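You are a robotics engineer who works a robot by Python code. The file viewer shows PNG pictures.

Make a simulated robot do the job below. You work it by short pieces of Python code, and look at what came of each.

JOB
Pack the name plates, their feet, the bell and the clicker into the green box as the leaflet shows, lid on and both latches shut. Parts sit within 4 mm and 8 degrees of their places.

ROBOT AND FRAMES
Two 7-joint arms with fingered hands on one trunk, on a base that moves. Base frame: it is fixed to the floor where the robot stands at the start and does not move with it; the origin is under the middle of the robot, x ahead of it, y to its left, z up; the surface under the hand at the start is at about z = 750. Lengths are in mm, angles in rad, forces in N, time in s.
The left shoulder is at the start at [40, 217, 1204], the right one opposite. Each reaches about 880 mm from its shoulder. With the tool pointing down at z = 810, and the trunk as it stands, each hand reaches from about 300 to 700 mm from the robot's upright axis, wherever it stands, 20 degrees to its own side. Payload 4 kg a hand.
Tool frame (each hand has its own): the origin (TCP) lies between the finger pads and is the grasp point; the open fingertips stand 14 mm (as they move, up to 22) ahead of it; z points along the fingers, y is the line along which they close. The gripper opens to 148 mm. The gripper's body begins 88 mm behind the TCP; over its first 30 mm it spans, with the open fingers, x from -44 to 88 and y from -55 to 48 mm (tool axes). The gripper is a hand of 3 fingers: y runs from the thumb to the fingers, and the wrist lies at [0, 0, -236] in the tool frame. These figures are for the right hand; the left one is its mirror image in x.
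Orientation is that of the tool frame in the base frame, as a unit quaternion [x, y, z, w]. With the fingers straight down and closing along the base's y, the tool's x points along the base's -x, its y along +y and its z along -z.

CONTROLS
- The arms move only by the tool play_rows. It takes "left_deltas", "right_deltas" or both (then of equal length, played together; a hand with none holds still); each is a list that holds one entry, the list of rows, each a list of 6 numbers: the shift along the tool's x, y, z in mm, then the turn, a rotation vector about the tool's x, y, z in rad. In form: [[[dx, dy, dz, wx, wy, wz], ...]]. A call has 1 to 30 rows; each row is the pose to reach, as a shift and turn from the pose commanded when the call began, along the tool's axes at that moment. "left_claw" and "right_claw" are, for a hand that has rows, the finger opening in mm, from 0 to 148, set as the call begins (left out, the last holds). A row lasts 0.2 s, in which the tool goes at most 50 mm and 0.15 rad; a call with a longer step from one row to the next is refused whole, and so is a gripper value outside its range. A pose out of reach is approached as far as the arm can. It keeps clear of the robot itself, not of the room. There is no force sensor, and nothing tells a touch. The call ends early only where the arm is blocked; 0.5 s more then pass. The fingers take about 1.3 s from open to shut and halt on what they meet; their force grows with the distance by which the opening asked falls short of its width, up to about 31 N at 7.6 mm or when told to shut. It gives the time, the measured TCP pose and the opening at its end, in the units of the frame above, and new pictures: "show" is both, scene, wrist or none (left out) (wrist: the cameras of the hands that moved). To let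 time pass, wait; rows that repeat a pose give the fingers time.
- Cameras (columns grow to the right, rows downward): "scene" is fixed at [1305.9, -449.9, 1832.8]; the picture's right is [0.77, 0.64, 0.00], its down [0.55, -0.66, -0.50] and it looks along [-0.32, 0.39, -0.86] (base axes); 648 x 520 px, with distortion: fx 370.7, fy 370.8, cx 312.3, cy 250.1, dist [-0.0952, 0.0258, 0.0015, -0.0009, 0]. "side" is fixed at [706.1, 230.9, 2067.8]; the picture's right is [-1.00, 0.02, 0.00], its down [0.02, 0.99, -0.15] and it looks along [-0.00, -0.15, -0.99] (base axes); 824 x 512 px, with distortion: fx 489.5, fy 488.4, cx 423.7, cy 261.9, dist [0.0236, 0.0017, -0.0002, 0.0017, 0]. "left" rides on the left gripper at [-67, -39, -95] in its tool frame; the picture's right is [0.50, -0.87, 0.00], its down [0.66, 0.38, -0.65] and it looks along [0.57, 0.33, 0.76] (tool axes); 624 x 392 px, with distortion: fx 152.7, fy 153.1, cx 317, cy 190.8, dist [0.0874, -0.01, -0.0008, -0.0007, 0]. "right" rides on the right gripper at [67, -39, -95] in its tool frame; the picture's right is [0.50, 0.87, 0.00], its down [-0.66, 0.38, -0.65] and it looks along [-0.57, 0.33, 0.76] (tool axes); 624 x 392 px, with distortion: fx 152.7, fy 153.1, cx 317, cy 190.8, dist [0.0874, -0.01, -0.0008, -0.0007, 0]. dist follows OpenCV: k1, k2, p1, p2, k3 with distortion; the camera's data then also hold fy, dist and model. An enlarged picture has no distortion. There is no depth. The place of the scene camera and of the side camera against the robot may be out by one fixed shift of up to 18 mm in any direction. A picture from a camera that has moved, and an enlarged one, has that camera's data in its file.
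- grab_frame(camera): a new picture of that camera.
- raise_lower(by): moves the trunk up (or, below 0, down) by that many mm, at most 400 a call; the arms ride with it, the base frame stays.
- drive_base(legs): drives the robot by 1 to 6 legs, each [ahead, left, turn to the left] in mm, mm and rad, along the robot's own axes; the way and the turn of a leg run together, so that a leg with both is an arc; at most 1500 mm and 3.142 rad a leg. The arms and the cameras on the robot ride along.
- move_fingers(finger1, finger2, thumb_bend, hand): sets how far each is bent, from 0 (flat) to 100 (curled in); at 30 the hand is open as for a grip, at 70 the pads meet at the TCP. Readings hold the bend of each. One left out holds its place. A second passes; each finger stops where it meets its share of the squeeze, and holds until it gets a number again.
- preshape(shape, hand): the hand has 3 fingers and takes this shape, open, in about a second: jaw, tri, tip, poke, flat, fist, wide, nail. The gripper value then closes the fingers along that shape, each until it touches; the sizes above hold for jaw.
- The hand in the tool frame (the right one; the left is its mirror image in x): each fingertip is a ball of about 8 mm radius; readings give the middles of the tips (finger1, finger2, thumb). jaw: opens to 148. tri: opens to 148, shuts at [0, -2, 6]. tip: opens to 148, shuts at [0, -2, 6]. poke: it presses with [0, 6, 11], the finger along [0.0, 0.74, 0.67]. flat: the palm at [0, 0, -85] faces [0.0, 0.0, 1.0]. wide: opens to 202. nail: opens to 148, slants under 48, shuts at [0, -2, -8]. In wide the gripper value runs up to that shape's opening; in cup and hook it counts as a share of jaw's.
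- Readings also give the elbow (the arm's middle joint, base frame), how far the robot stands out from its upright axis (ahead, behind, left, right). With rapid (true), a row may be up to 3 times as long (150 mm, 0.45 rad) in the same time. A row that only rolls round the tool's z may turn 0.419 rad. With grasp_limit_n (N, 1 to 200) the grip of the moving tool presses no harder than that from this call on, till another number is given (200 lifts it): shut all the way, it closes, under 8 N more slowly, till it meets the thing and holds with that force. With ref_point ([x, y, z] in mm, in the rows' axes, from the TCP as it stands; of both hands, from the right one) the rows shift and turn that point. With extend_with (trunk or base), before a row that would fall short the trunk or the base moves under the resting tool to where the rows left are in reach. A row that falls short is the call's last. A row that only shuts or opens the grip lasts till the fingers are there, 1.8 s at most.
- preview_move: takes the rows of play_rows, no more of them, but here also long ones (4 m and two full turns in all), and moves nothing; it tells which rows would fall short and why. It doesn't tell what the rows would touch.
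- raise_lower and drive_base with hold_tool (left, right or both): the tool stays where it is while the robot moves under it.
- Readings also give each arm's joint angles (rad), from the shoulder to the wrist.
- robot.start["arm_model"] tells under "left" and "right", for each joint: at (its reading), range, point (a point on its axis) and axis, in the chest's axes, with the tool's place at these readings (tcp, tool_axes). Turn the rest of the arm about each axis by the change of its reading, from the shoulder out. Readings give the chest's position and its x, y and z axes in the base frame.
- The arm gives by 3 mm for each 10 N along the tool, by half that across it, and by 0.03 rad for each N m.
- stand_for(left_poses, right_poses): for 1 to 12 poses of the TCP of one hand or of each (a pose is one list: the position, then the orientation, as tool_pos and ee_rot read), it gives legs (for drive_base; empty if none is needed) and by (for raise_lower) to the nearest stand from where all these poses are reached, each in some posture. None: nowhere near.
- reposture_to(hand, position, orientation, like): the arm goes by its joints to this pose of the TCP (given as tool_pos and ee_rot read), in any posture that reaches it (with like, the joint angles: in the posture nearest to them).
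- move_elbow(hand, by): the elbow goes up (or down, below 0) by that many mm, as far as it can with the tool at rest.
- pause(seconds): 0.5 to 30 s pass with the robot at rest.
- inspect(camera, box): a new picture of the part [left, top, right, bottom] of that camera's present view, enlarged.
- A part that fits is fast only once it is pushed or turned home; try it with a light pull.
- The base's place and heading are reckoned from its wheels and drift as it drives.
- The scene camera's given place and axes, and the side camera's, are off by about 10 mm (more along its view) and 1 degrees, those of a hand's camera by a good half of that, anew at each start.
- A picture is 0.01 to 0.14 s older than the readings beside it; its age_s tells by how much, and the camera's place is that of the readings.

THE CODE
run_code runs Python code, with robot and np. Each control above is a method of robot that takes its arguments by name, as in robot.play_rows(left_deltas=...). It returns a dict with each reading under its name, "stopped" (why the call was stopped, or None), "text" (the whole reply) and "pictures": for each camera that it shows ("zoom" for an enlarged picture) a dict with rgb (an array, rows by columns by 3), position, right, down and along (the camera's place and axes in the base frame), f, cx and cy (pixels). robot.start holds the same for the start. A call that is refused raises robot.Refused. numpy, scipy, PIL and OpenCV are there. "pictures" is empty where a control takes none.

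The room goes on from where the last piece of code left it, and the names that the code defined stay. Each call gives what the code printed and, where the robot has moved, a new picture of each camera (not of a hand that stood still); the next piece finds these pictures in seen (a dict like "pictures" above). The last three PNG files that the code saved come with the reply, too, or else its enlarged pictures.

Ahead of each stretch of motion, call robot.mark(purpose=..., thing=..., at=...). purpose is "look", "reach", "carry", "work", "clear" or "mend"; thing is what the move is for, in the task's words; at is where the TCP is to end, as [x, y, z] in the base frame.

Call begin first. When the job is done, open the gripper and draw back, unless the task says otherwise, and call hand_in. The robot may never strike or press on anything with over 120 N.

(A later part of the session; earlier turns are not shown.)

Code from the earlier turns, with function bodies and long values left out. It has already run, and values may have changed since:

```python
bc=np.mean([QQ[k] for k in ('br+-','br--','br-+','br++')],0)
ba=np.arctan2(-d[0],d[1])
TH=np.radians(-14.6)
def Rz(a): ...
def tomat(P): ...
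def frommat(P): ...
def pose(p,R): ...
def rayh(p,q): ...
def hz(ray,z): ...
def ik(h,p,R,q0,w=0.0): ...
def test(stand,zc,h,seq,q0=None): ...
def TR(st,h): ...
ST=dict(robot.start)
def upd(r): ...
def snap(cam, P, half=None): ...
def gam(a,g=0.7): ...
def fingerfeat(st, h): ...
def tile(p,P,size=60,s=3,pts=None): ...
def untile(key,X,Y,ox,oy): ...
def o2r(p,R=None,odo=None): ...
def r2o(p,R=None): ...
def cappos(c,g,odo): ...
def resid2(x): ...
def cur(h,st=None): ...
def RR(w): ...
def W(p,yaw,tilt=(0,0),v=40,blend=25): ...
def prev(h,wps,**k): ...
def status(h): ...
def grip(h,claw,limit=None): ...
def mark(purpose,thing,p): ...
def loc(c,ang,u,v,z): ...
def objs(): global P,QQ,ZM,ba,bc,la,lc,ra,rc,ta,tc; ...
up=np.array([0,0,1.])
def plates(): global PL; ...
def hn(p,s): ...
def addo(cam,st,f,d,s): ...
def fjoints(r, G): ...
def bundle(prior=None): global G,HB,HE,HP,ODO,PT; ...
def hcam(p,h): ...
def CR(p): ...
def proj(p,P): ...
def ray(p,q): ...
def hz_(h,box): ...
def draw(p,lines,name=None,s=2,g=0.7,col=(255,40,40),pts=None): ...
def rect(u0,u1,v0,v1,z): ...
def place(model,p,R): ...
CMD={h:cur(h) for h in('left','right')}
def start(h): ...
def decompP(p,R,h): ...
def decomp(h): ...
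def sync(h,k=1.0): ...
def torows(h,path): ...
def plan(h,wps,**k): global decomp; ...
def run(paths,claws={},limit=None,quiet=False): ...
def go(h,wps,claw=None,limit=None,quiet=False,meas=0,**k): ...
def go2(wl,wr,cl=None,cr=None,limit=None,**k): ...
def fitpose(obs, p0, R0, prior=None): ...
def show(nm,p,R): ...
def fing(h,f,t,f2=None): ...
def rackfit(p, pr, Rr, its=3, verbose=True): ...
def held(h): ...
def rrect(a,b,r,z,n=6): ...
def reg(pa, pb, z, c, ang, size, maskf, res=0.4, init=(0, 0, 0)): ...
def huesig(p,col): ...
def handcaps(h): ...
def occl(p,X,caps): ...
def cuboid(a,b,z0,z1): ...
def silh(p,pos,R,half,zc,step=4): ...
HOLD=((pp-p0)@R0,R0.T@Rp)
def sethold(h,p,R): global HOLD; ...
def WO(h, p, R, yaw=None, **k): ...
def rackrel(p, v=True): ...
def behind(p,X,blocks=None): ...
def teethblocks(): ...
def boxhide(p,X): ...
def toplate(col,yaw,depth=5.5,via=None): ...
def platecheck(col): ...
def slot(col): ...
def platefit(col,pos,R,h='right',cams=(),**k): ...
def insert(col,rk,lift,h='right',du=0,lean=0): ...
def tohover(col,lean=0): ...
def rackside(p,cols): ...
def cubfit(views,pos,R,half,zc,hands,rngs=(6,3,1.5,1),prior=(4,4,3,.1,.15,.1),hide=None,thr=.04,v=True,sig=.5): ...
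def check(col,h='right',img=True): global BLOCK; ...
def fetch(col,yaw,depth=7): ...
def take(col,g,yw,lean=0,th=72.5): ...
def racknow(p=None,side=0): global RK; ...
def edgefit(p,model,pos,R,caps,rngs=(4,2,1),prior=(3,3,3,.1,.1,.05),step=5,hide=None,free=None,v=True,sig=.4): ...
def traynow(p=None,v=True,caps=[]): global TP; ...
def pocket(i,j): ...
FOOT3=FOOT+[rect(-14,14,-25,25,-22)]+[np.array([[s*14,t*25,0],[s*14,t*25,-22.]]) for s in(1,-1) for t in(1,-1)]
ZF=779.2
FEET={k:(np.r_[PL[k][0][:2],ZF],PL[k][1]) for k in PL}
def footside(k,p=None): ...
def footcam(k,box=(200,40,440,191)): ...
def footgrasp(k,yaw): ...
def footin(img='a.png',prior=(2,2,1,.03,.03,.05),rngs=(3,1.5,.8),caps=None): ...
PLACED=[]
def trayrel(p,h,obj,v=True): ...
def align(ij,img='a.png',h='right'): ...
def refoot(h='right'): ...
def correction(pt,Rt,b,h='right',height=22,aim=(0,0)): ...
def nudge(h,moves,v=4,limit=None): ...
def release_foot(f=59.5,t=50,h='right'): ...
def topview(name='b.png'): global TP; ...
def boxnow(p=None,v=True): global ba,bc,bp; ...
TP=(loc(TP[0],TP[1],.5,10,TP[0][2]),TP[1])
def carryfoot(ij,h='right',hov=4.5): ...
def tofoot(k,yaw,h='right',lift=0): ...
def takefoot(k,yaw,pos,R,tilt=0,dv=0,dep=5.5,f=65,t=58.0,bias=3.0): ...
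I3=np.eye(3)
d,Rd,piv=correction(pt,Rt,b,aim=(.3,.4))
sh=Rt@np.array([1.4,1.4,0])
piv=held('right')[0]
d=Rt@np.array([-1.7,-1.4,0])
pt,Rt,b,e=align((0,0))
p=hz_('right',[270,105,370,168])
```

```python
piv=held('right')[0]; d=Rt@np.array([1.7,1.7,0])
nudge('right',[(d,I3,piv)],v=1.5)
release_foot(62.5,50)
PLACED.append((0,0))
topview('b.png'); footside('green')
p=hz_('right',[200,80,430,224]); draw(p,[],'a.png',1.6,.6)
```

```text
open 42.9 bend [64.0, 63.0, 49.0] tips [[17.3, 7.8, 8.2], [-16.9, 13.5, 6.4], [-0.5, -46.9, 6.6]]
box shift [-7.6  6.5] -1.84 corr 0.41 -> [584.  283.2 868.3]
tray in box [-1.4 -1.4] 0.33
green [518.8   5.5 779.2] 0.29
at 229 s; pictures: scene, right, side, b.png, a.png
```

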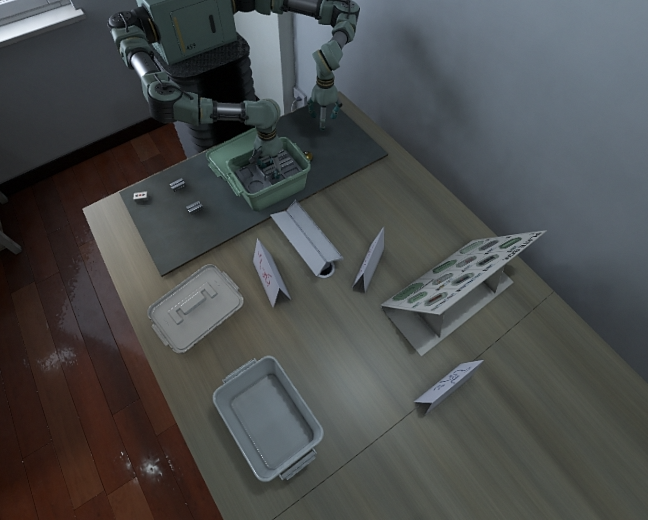

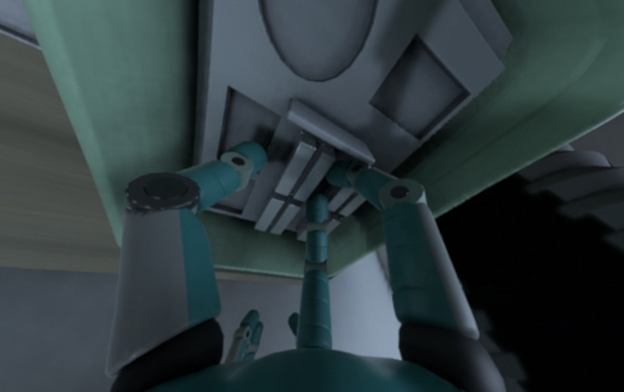

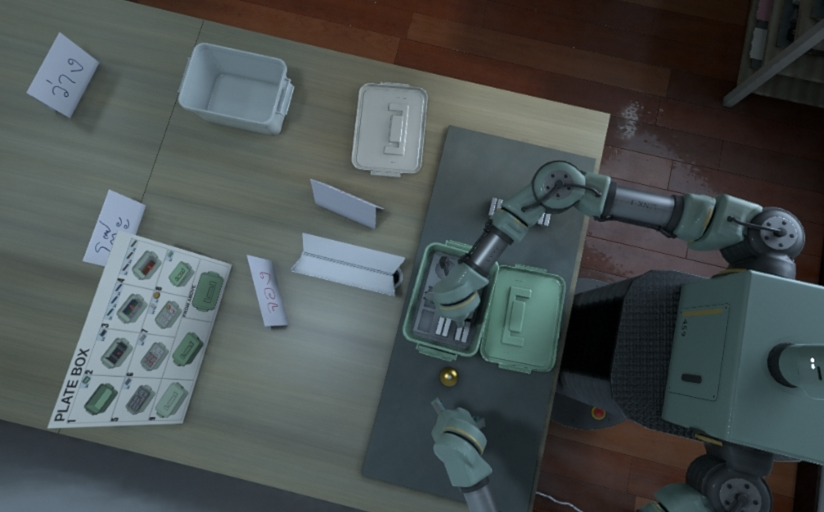

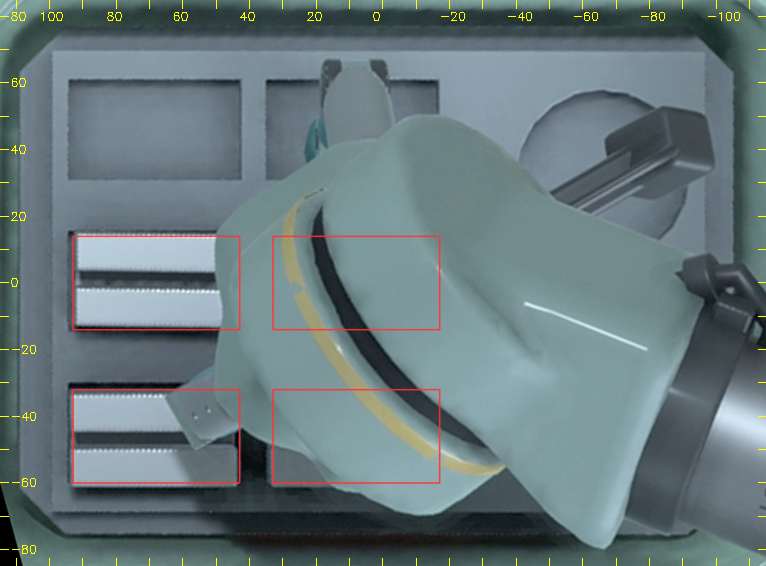

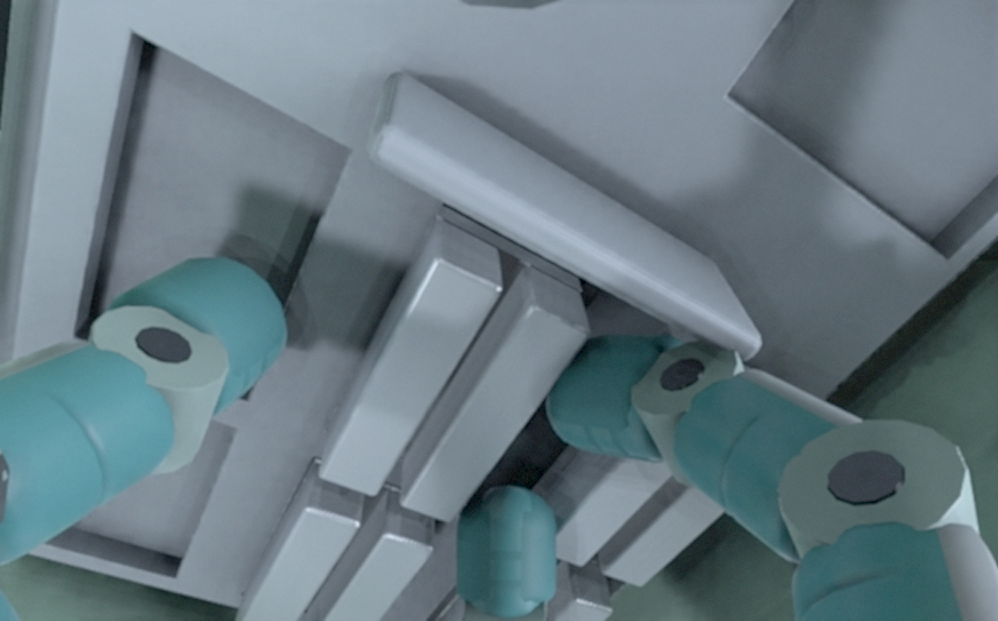

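```python
g,yw=footgrasp('green',2*np.pi); print(tomat(g),np.degrees(yw-TH))
w=decompP(*CMD['right'],'right')
via=np.r_[g[:2],905]+frommat([0,20,0])
wps=[W(w[:3]+up*16,w[3],w[4:],v=12,blend=6),W(np.r_[w[:2],918],w[3],v=34,blend=22),W(via,yw,v=42,blend=45),W(g+up*30,yw,v=28)]
prev('right',wps)
a=FEET['green'][1]; T_=(Rz(a)@[0,-np.radians(6),0])[:2]
for ij in [(1,0),(1,1)]:
    t=pocket(*ij)+frommat([12,0,0])
    prev('right',wps+[W(g,yw,T_),W(via,yw,T_),W(np.r_[t[:2],925],yw,T_),W(t,yw,T_)])
```

```text
[529.5   5.5 779.2] 360.29493578182263
29 rows: every row is in reach
right fingertips at the last pose, as now bent (base frame): [[527.0, -119.0, 805.0], [519.0, -152.0, 804.0], [465.0, -120.0, 804.0]]
42 rows: every row is in reach
right fingertips at the last pose, as now bent (base frame): [[708.0, 126.0, 853.0], [701.0, 93.0, 852.0], [647.0, 124.0, 846.0]]
43 rows: every row is in reach
right fingertips at the last pose, as now bent (base frame): [[725.0, 183.0, 853.0], [718.0, 150.0, 852.0], [664.0, 182.0, 845.0]]
at 229 s; pictures: scene, side
```

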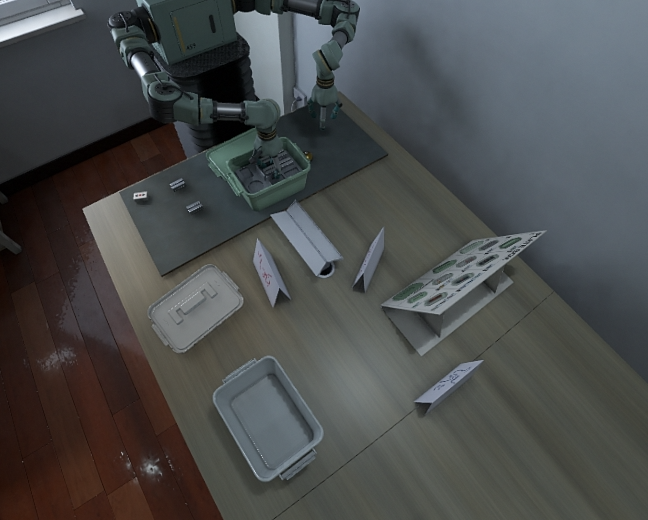

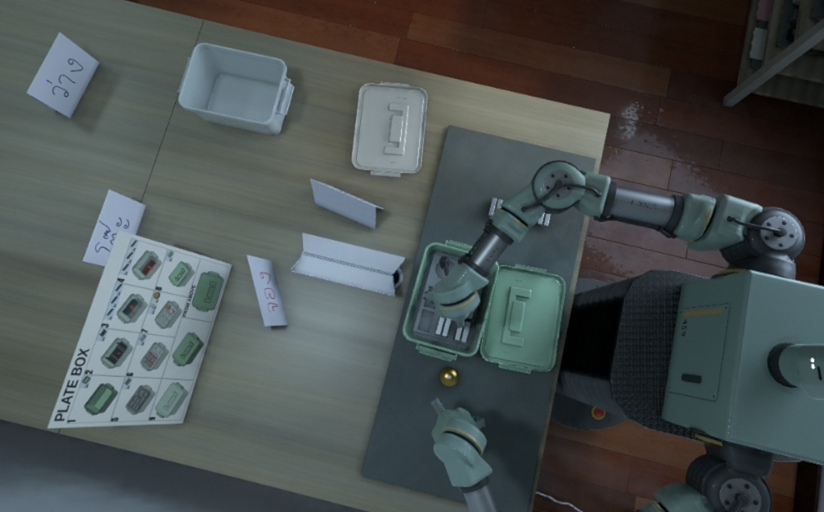

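```python
mark('reach','foot',g)
go('right',wps)
pos,R,p=footcam('green',(215,90,415,216)); draw(p,place(FOOT3,pos,R),'c.png',1.0)
topview('b.png'); print(ST['right_bend'],ST['right_fingertips'])
```

```text
right mat [528.2   5.2 808.8] yaw 359.95 tilt [0.18, -0.14] open 44.3 q [1.65, 0.79, -2.19, 1.71, -1.92, 1.18, -2.55] t 235.9
  rows 29 err [-1.3 -0.4 -0.4] [-0.35, 0.14, -0.18]
edges 90 med 0.24
green seen off by [ 0.1 -1.5 -0.2] -0.36
box shift [-7.7  6.5] -1.81 corr 0.52 -> [583.9 283.2 868.3]
tray in box [-1.5 -1.5] 0.22
[62.0, 62.0, 50.0] [[19.3, 10.1, 7.4], [-19.1, 12.4, 5.5], [0.1, -45.9, 6.4]]
at 236 s; pictures: scene, right, side, c.png, b.png
```

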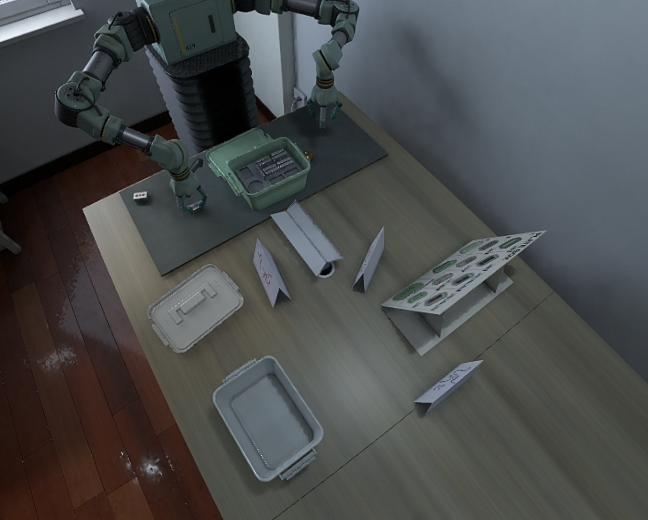

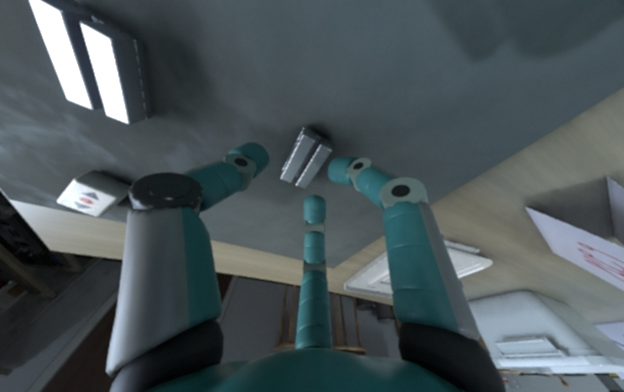

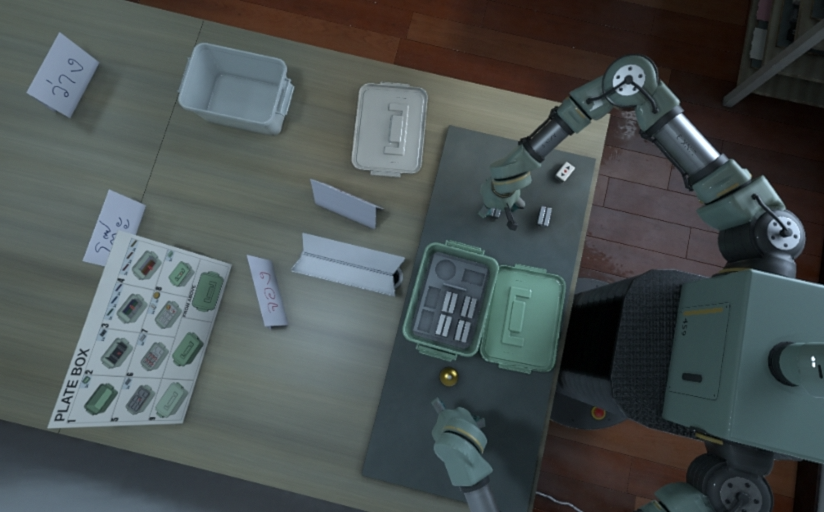

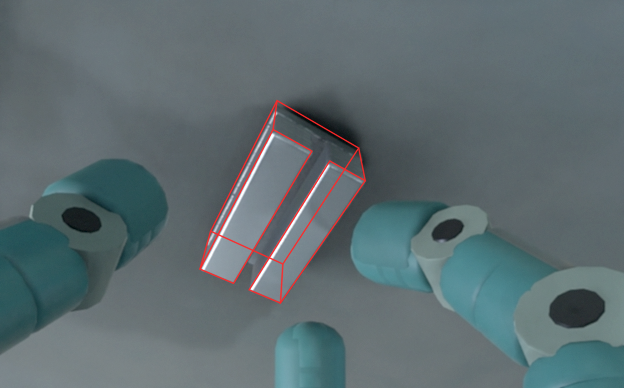

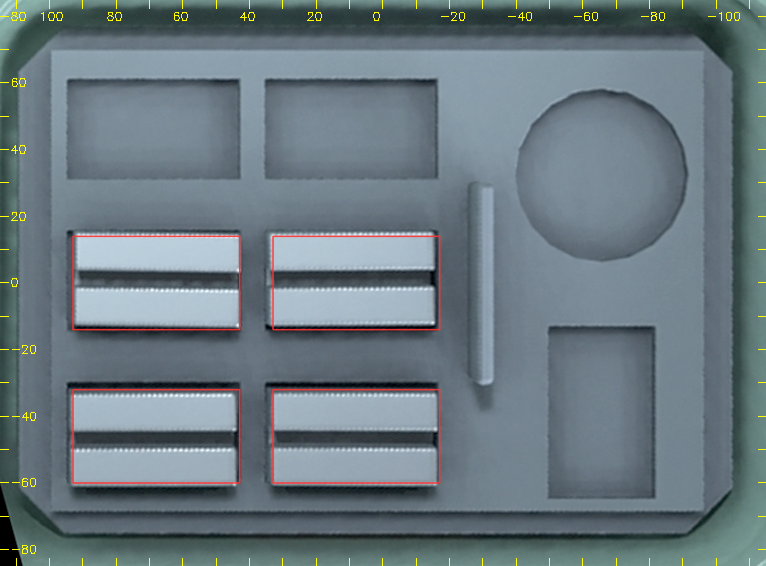

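```python
takefoot('green',2*np.pi,pos,R,tilt=3,dep=3.8)
p0,R0=cur('right'); pf=held('right')[0]
ZKIN=(np.r_[pf[:2],ZF]-p0)@R0[:,2]; print('kinematic z in tool',ZKIN,'cmd',(np.r_[pf[:2],ZF]-CMD['right'][0])@R0[:,2])
pos,R=footin('a.png',prior=(.7,.7,.4,.015,.015,.015),rngs=(1.5,.8))
```

```text
right mat [529.7   5.3 781.9] yaw 360.52 tilt [-0.22, -2.56] open 44.3 q [1.59, 0.78, -2.19, 1.7, -2.0, 1.1, -2.47] t 236.9
  rows 3 err [-1.7  1.3  0.9] [0.23, -0.12, 0.48]
open 28.5 bend [66.0, 66.0, 57.0] tips [[13.9, 7.9, 4.8], [-14.1, 7.5, 5.3], [0.2, -32.8, 5.6]]
edges 115 med 0.26
foot in tool [ -2.6 -11.9   2.5]
foot mat [518.4   4.  778.4] yaw,pitch(about y),roll(about x) [0.41, -1.99, -0.06]
kinematic z in tool 1.7225199615030466 cmd 1.3671795200404404
edges 115 med 0.26
foot in tool [ -2.6 -11.9   2.7]
foot mat [518.5   3.9 778.2] yaw,pitch(about y),roll(about x) [0.41, -2.21, -0.13]
at 238 s; pictures: scene, right, side, a.png
```

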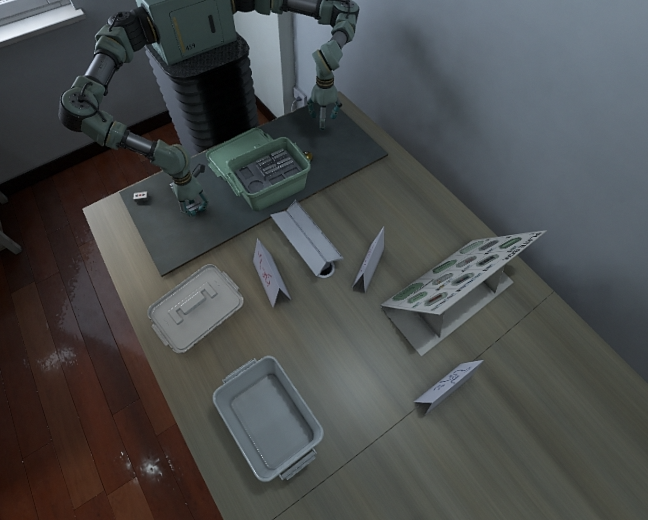

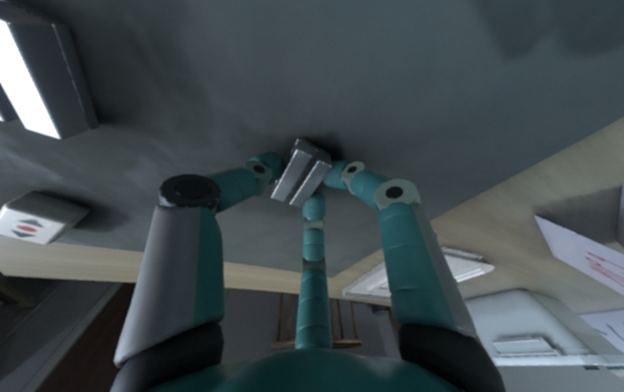

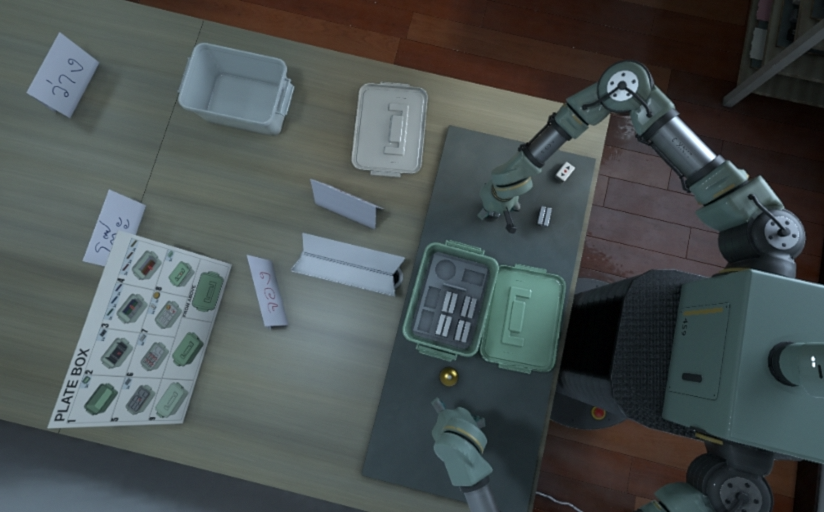

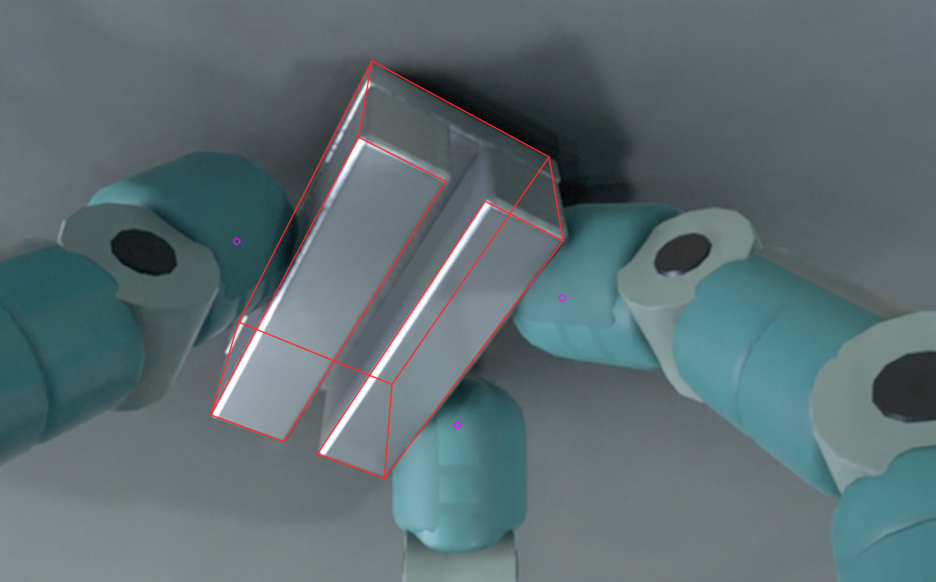

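```python
def carryfoot(ij,h='right',hov=4.5,off=(0,0)):
    t=pocket(*ij)+Rz(TP[1])@[off[0],off[1],0]; w=decompP(*CMD[h],h); Rs=Rz(TP[1])
    if held(h)[1][:,0]@Rs[:,0]<0: Rs=Rs@Rz(np.pi)
    side=frommat([max(0,400-tomat(w[:3])[0])*.9,0,0])
    wps=[W(w[:3]+up*18,w[3],w[4:],v=12,blend=8),W(np.r_[w[:2],925]+side,w[3],w[4:],v=38,blend=35),WO(h,np.r_[t[:2],925],Rs,v=42,blend=25),WO(h,t+up*(5.6+hov),Rs,v=22)]
    go(h,wps); print(ST[h+'_fingertips']); refoot()
def align2(ij,h='right',k=.7):
    pt,Rt,b,e=align(ij); pos,R=held(h); p0,R0=cur(h)
    s=k*((HOLD[0][2]-ZKIN)+(pt[2]-TP[0][2]))
    C=p0+R0@[67,-39,-95]; r=(C-(pos-R[:,2]*18))@Rt; r/=r[2]
    b=b+s*r; print('depth corr',round(s,2),'->',b.round(2).tolist(),'TCP in box',(p0-np.r_[bc[:2],0])@Rz(ba))
    return pt,Rt,b,e
mark('carry','foot',pocket(1,0))
carryfoot((1,0),hov=4.5,off=(-1.2,0))
pt,Rt,b,e=align2((1,0))
```

```text
right mat [638.7 292.  865.9] yaw 358.64 tilt [-0.46, -0.95] open 28.3 q [1.61, 0.02, -2.02, 0.99, -1.72, 1.44, -2.61] t 242.8
  rows 15 err [-0.6  1.4 -2.9] [0.36, -0.32, -0.14]
[[13.9, 7.9, 4.8], [-14.1, 7.5, 5.3], [-0.4, -32.0, 5.5]]
edges 111 med 0.33
foot in tool [ -2.6 -11.7   2.5]
foot mat [627.  289.7 863.2] yaw,pitch(about y),roll(about x) [-1.7, -1.35, 0.15]
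edges 111 med 0.32
foot in tool [ -2.6 -11.8   2.5]
foot mat [626.9 289.7 863.2] yaw,pitch(about y),roll(about x) [-1.75, -1.25, 0.19]
edges 142 med 0.4
tray seen off by [-1.7  0.2 -0.5] | bottom vs pocket (u,v,h) [0.54, 1.13, 1.97] yaw,tilts [-0.06, -1.08, 0.05]
depth corr 0.2 -> [0.49, 1.25, 2.17] TCP in box [ 54.4  10.7 865.9]
at 243 s; pictures: scene, right, side, a.png
```

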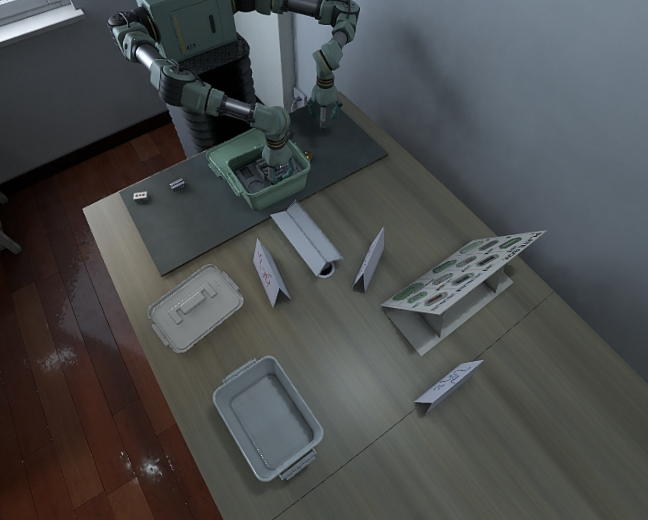

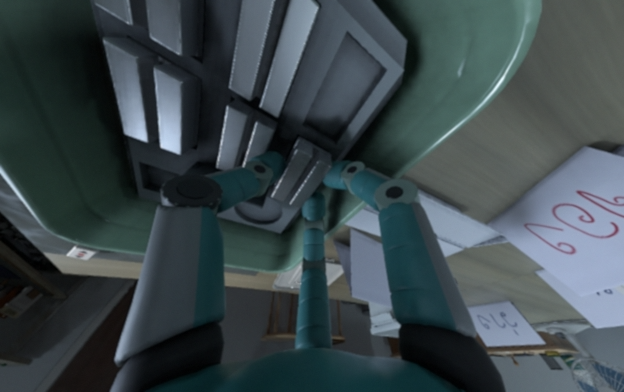

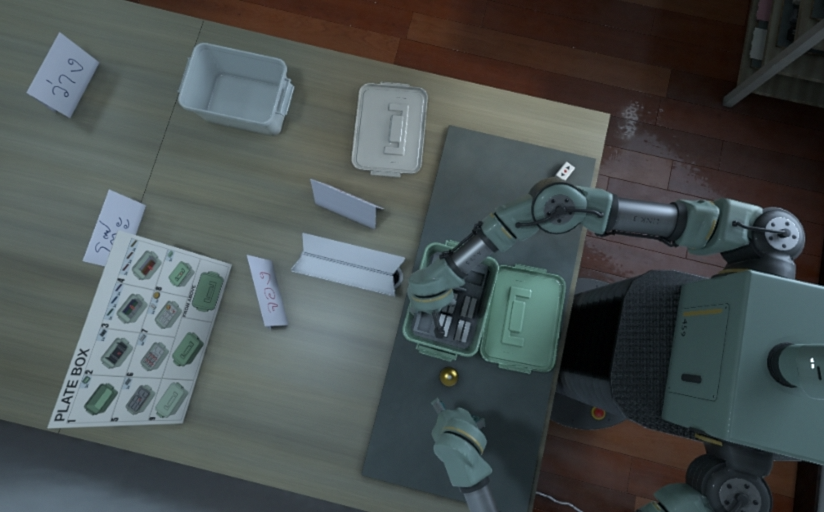

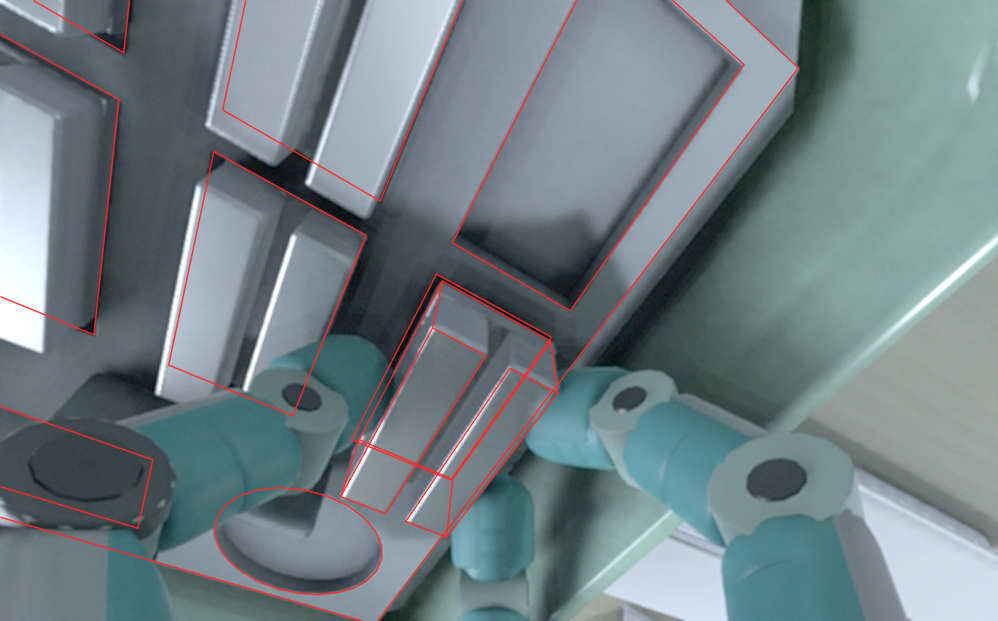

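```python
piv=held('right')[0]; d=Rt@np.array([.3-b[0],-b[1],0])
nudge('right',[(d-up*.3,I3,piv),(d-up*(b[2]+2.3),I3,piv)],v=2.2)
print(ST['right_bend'],ST['right_fingertips'])
topview('b.png')
refoot(); pt,Rt,b,e=align2((1,0))
p=hz_('right',[260,115,380,190]); draw(p,[],'c.png',1.5,.6)
```

```text
[66.0, 66.0, 57.0] [[13.9, 7.9, 4.8], [-14.1, 7.5, 5.3], [-0.4, -32.0, 5.5]]
box shift [-7.7  6.5] -1.86 corr 0.32 -> [583.9 283.3 868.3]
tray in box [-2.  -1.3] 0.25
edges 109 med 0.37
foot in tool [ -2.6 -11.7   2.6]
foot mat [627.8 288.9 861.4] yaw,pitch(about y),roll(about x) [-1.49, -1.59, 0.13]
edges 110 med 0.37
foot in tool [ -2.7 -11.7   2.7]
foot mat [627.8 288.9 861.3] yaw,pitch(about y),roll(about x) [-1.6, -1.47, 0.12]
edges 144 med 0.47
tray seen off by [-0.   0.3  1.8] | bottom vs pocket (u,v,h) [0.32, -0.14, -2.33] yaw,tilts [-0.06, -1.22, -0.2]
depth corr 1.93 -> [-0.18, 1.05, -0.39] TCP in box [ 55.3  10.  864.2]
at 244 s; pictures: scene, right, side, b.png, a.png, c.png
```

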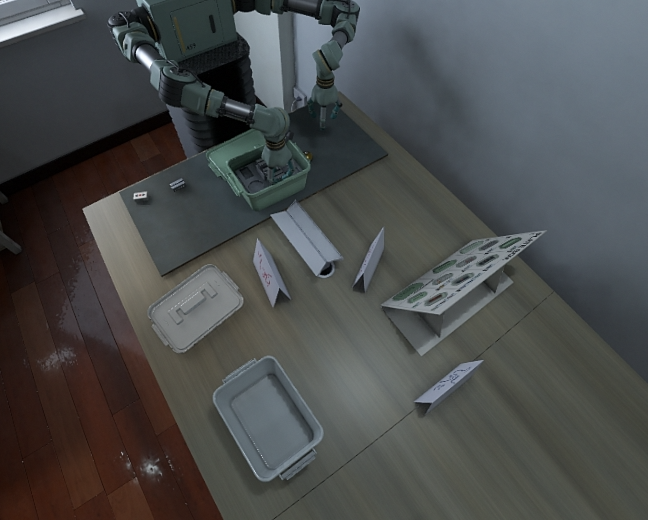

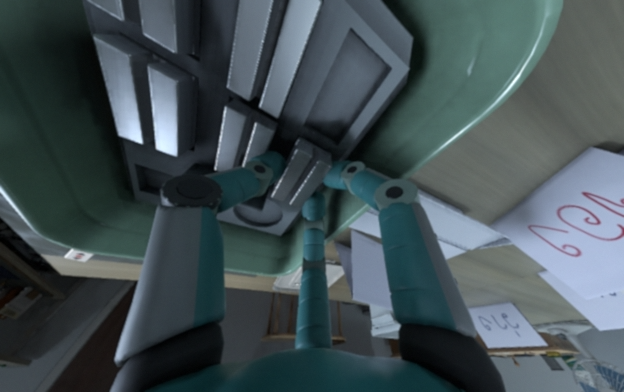

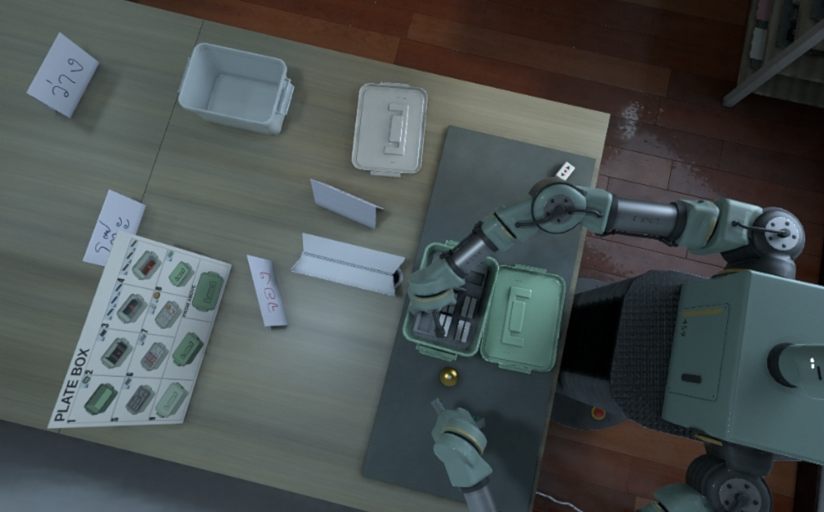

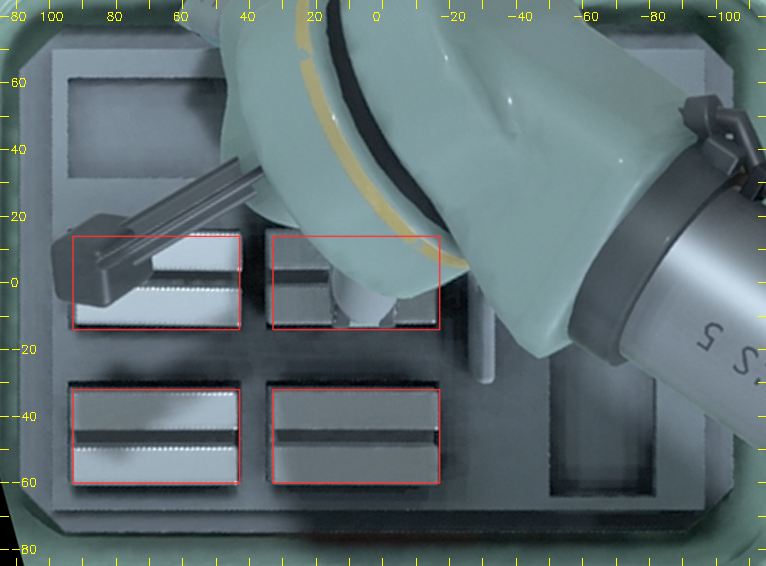

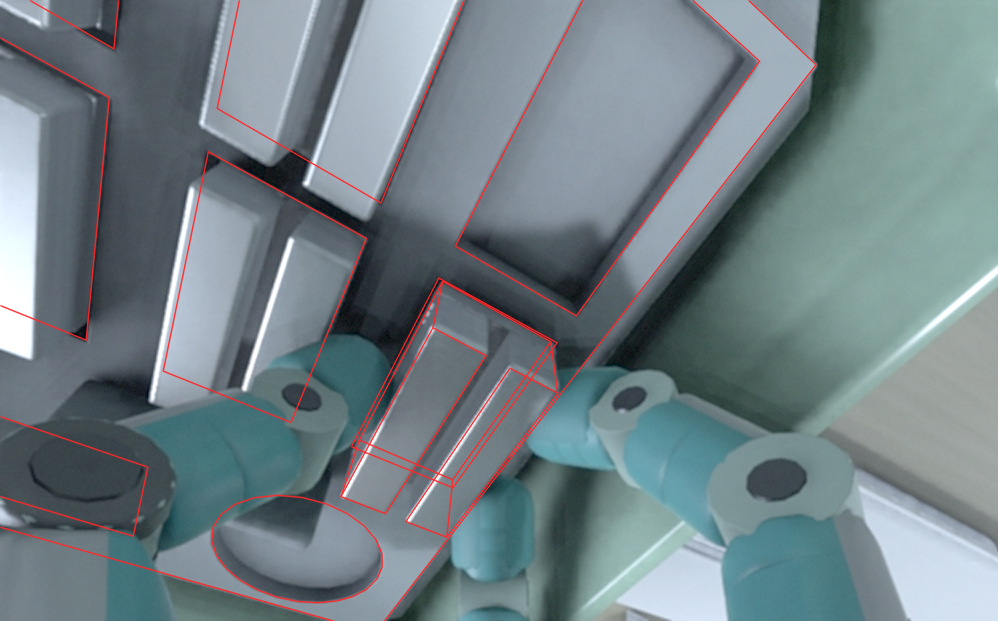

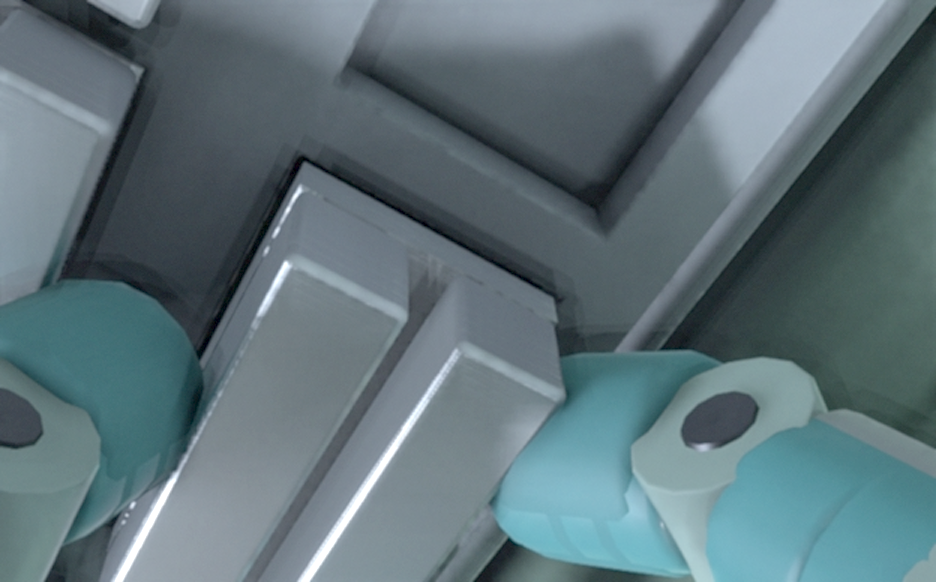

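```python
piv=held('right')[0]; d=Rt@np.array([.4,-.3,-1.2])
nudge('right',[(d,I3,piv)],v=2)
release_foot(63,55.3)
p=hz_('right',[230,100,430,226]); draw(p,[],'a.png',1.6,.6)
footside('blue')
```

```text
open 33.5 bend [64.0, 64.0, 56.0] tips [[18.5, 10.8, 5.1], [-16.9, 10.3, 6.3], [-0.6, -35.4, 6.0]]
blue [385.6  -2.7 779.2] -1.43
at 246 s; pictures: scene, right, side, a.png
```

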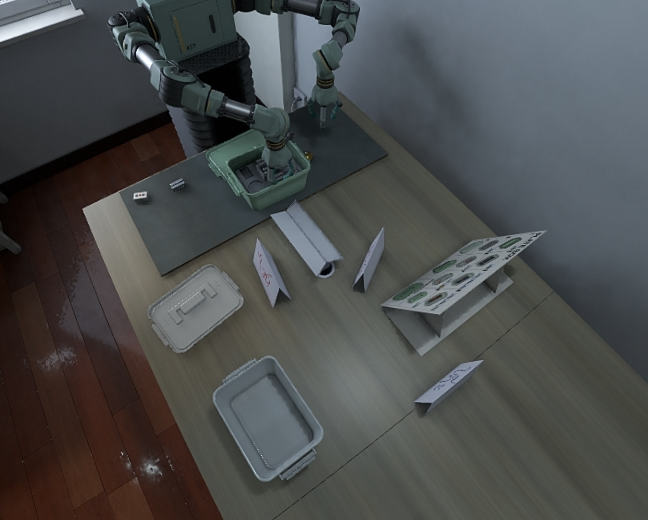

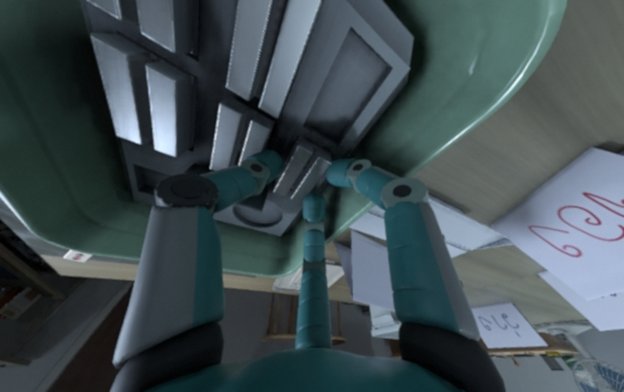

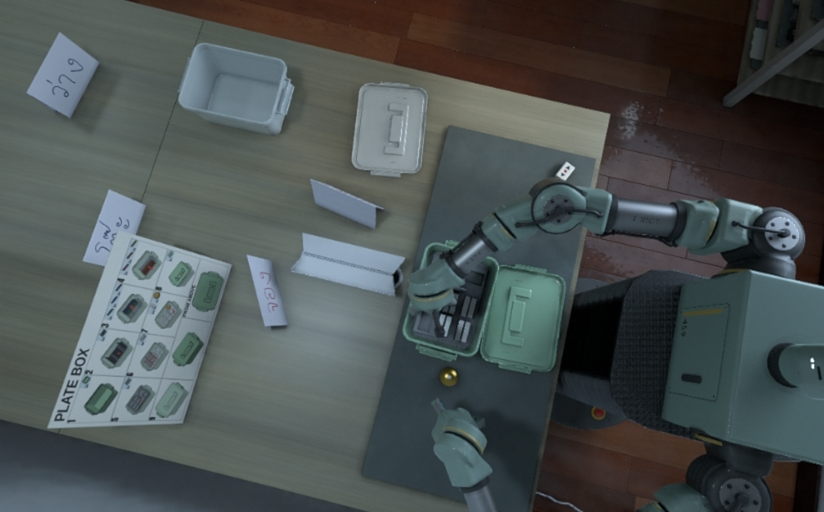

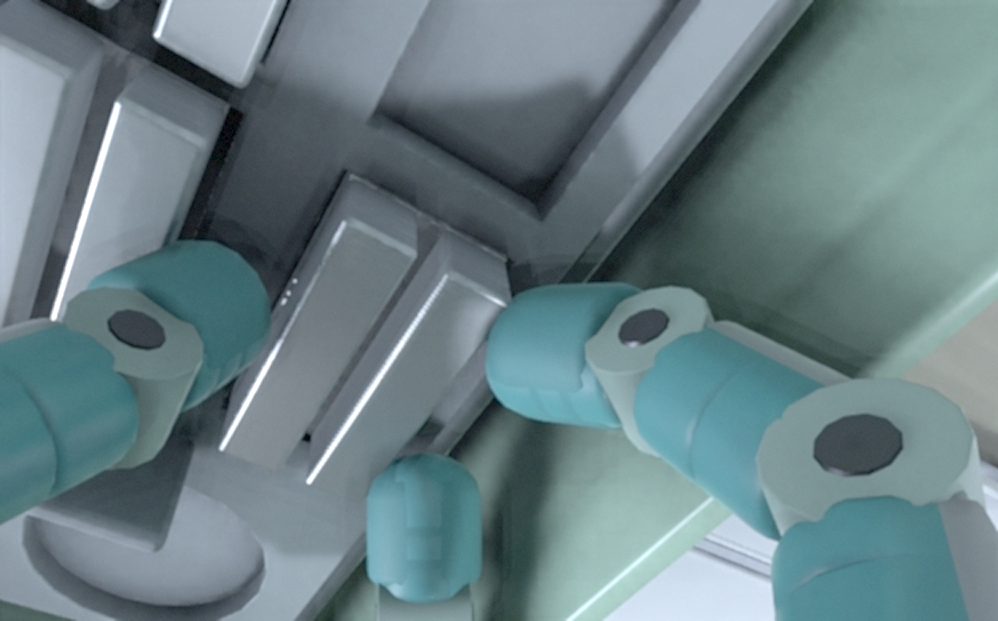

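```python
PLACED.append((1,0))
g,yw=footgrasp('blue',2*np.pi); g=g+frommat([0,-4,0]); w=decompP(*CMD['right'],'right')
go('right',[W(w[:3]+up*12,w[3],w[4:],v=10,blend=6),W(np.r_[w[:2],905]+frommat([-6,0,0]),w[3],v=25)],quiet=True)
mark('reach','foot',g)
via=np.r_[g[:2],905]+frommat([15,20,0])
go('right',[W(via,yw,v=42,blend=45),W(g+up*30,yw,v=28)],claw=43)
pos,R,p=footcam('blue',(215,90,415,216)); draw(p,place(FOOT3,pos,R),'c.png',1.0)
topview('b.png'); print(ST['right_bend'],ST['right_fingertips'])
```

```text
right mat [396.   -7.9 809.6] yaw 358.55 tilt [0.21, 0.27] open 42.2 q [1.63, 1.04, -2.22, 2.19, -2.27, 1.26, -2.24] t 251.0
  rows 14 err [-0.3 -0.9  0.4] [-0.01, 0.27, 0.21]
edges 77 med 0.26
blue seen off by [ 0.5 -0.2 -0.2] 0.76
box shift [-7.6  6.5] -1.81 corr 0.52 -> [583.9 283.2 868.3]
tray in box [-1.6 -1.6] 0.24
[58.0, 58.0, 59.0] [[25.4, 15.1, 5.4], [-25.2, 15.1, 6.4], [0.1, -30.0, 5.6]]
at 251 s; pictures: scene, right, side, c.png, b.png
```

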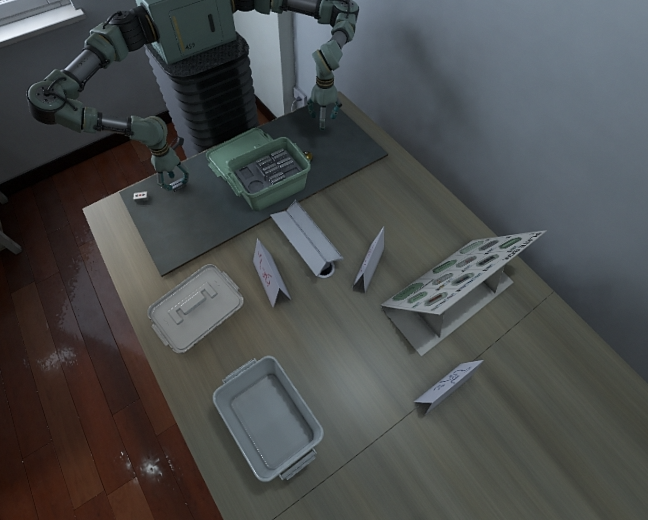

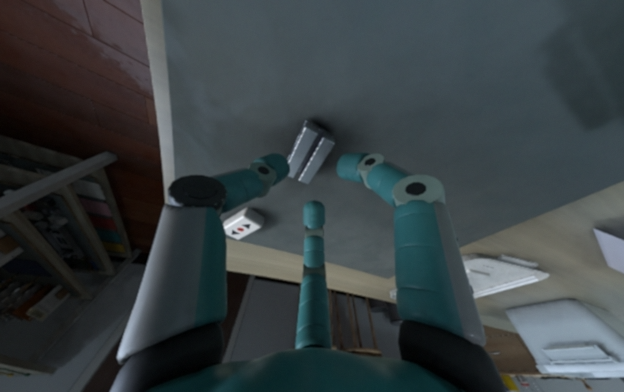

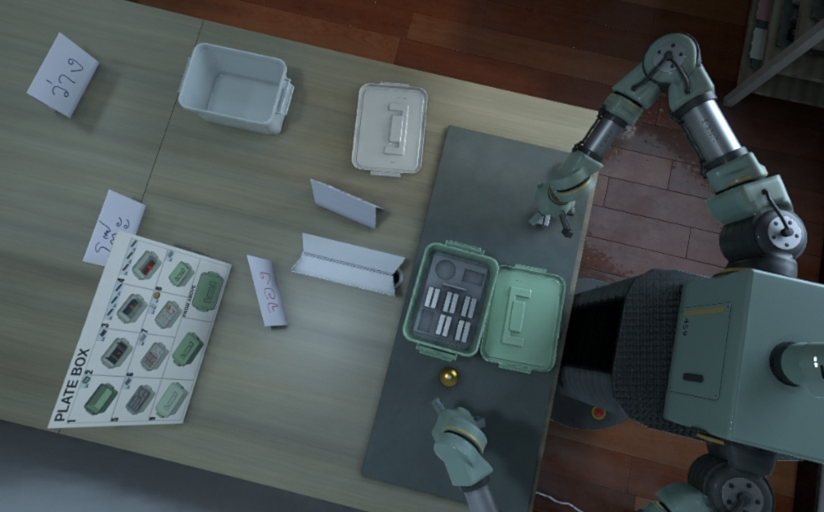

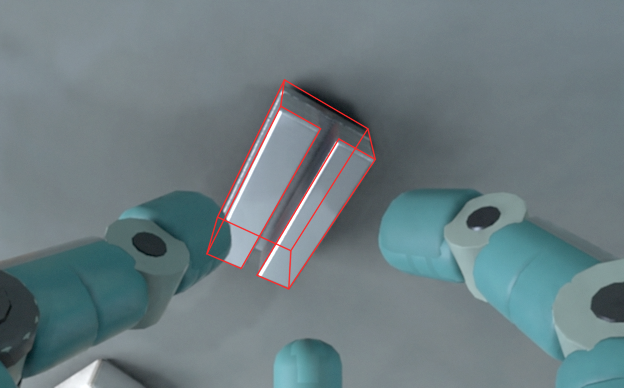

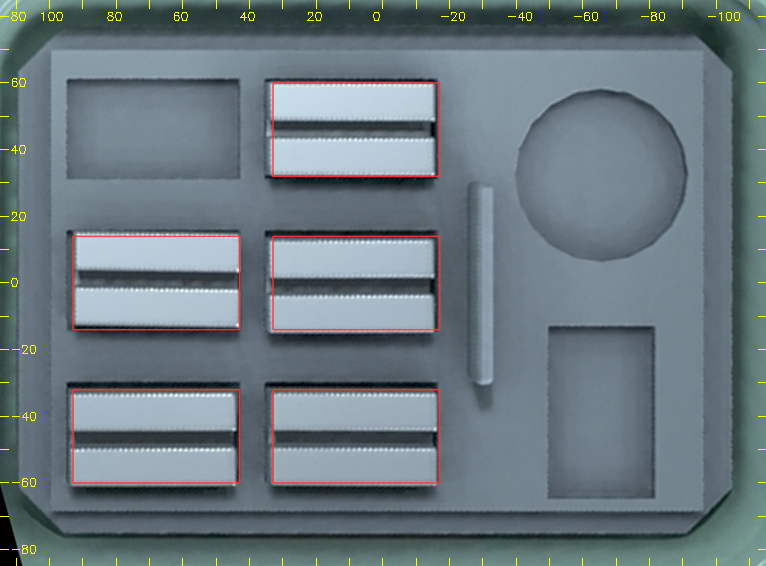

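```python
def takefoot(k,yaw,pos,R,tilt=0,dv=0,dep=5.5,f=65,t=58.0,bias=3.0,claw=None):
    a=FEET[k][1]; sg=-1 if abs(yaw-np.pi)<1 else 1
    c=np.r_[pos[:2],ZF]; T_=(Rz(a)@[0,-sg*np.radians(tilt),0])[:2]
    g=loc(c,a,sg*(12.3-6*np.sin(np.radians(tilt))),dv,ZF-dep+6-9*np.sin(np.radians(tilt)))
    bi=Rz(a)[:,0]*sg
    go('right',[W(g+up*14+bi*bias,a+yaw,T_,v=8 if claw else 14,blend=5),W(g+bi*.3*bias,a+yaw,T_,v=8)],claw=claw,limit=200,meas=.8)
    fing('right',f,t); sethold('right',c,Rz(a)); refoot()
FEET['blue']=(FEET['blue'][0],FEET['blue'][1]+np.radians(.5))
takefoot('blue',2*np.pi,pos,R,tilt=3,dv=-4.5,dep=3.8,bias=-1,claw=59)
p0,R0=cur('right'); pf=held('right')[0]
ZKIN=(np.r_[pf[:2],ZF]-p0)@R0[:,2]; print('kinematic z in tool',ZKIN,'cmd',(np.r_[pf[:2],ZF]-CMD['right'][0])@R0[:,2])
pos,R=footin('a.png',prior=(.7,.7,.4,.015,.015,.015),rngs=(1.5,.8))
```

```text
right mat [398.2  -6.2 781.2] yaw 359.12 tilt [-0.3, -2.81] open 58.1 q [1.54, 1.03, -2.22, 2.18, -2.41, 1.21, -2.14] t 252.3
  rows 4 err [0.5 1.5 0.2] [0.06, -0.2, 0.24]
open 27.9 bend [67.0, 68.0, 56.0] tips [[12.6, 6.9, 5.1], [-11.3, 7.1, 4.8], [0.6, -33.5, 6.4]]
edges 118 med 0.44
foot in tool [  3.  -13.1   2.4]
foot mat [385.2  -3.2 777.8] yaw,pitch(about y),roll(about x) [-1.01, -0.86, -1.19]
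kinematic z in tool 1.0897809444677868 cmd 1.1109843793095255
edges 117 med 0.42
foot in tool [  2.8 -13.    2.7]
foot mat [385.3  -3.3 777.6] yaw,pitch(about y),roll(about x) [-1.05, -0.98, -1.43]
at 254 s; pictures: scene, right, side, a.png
```

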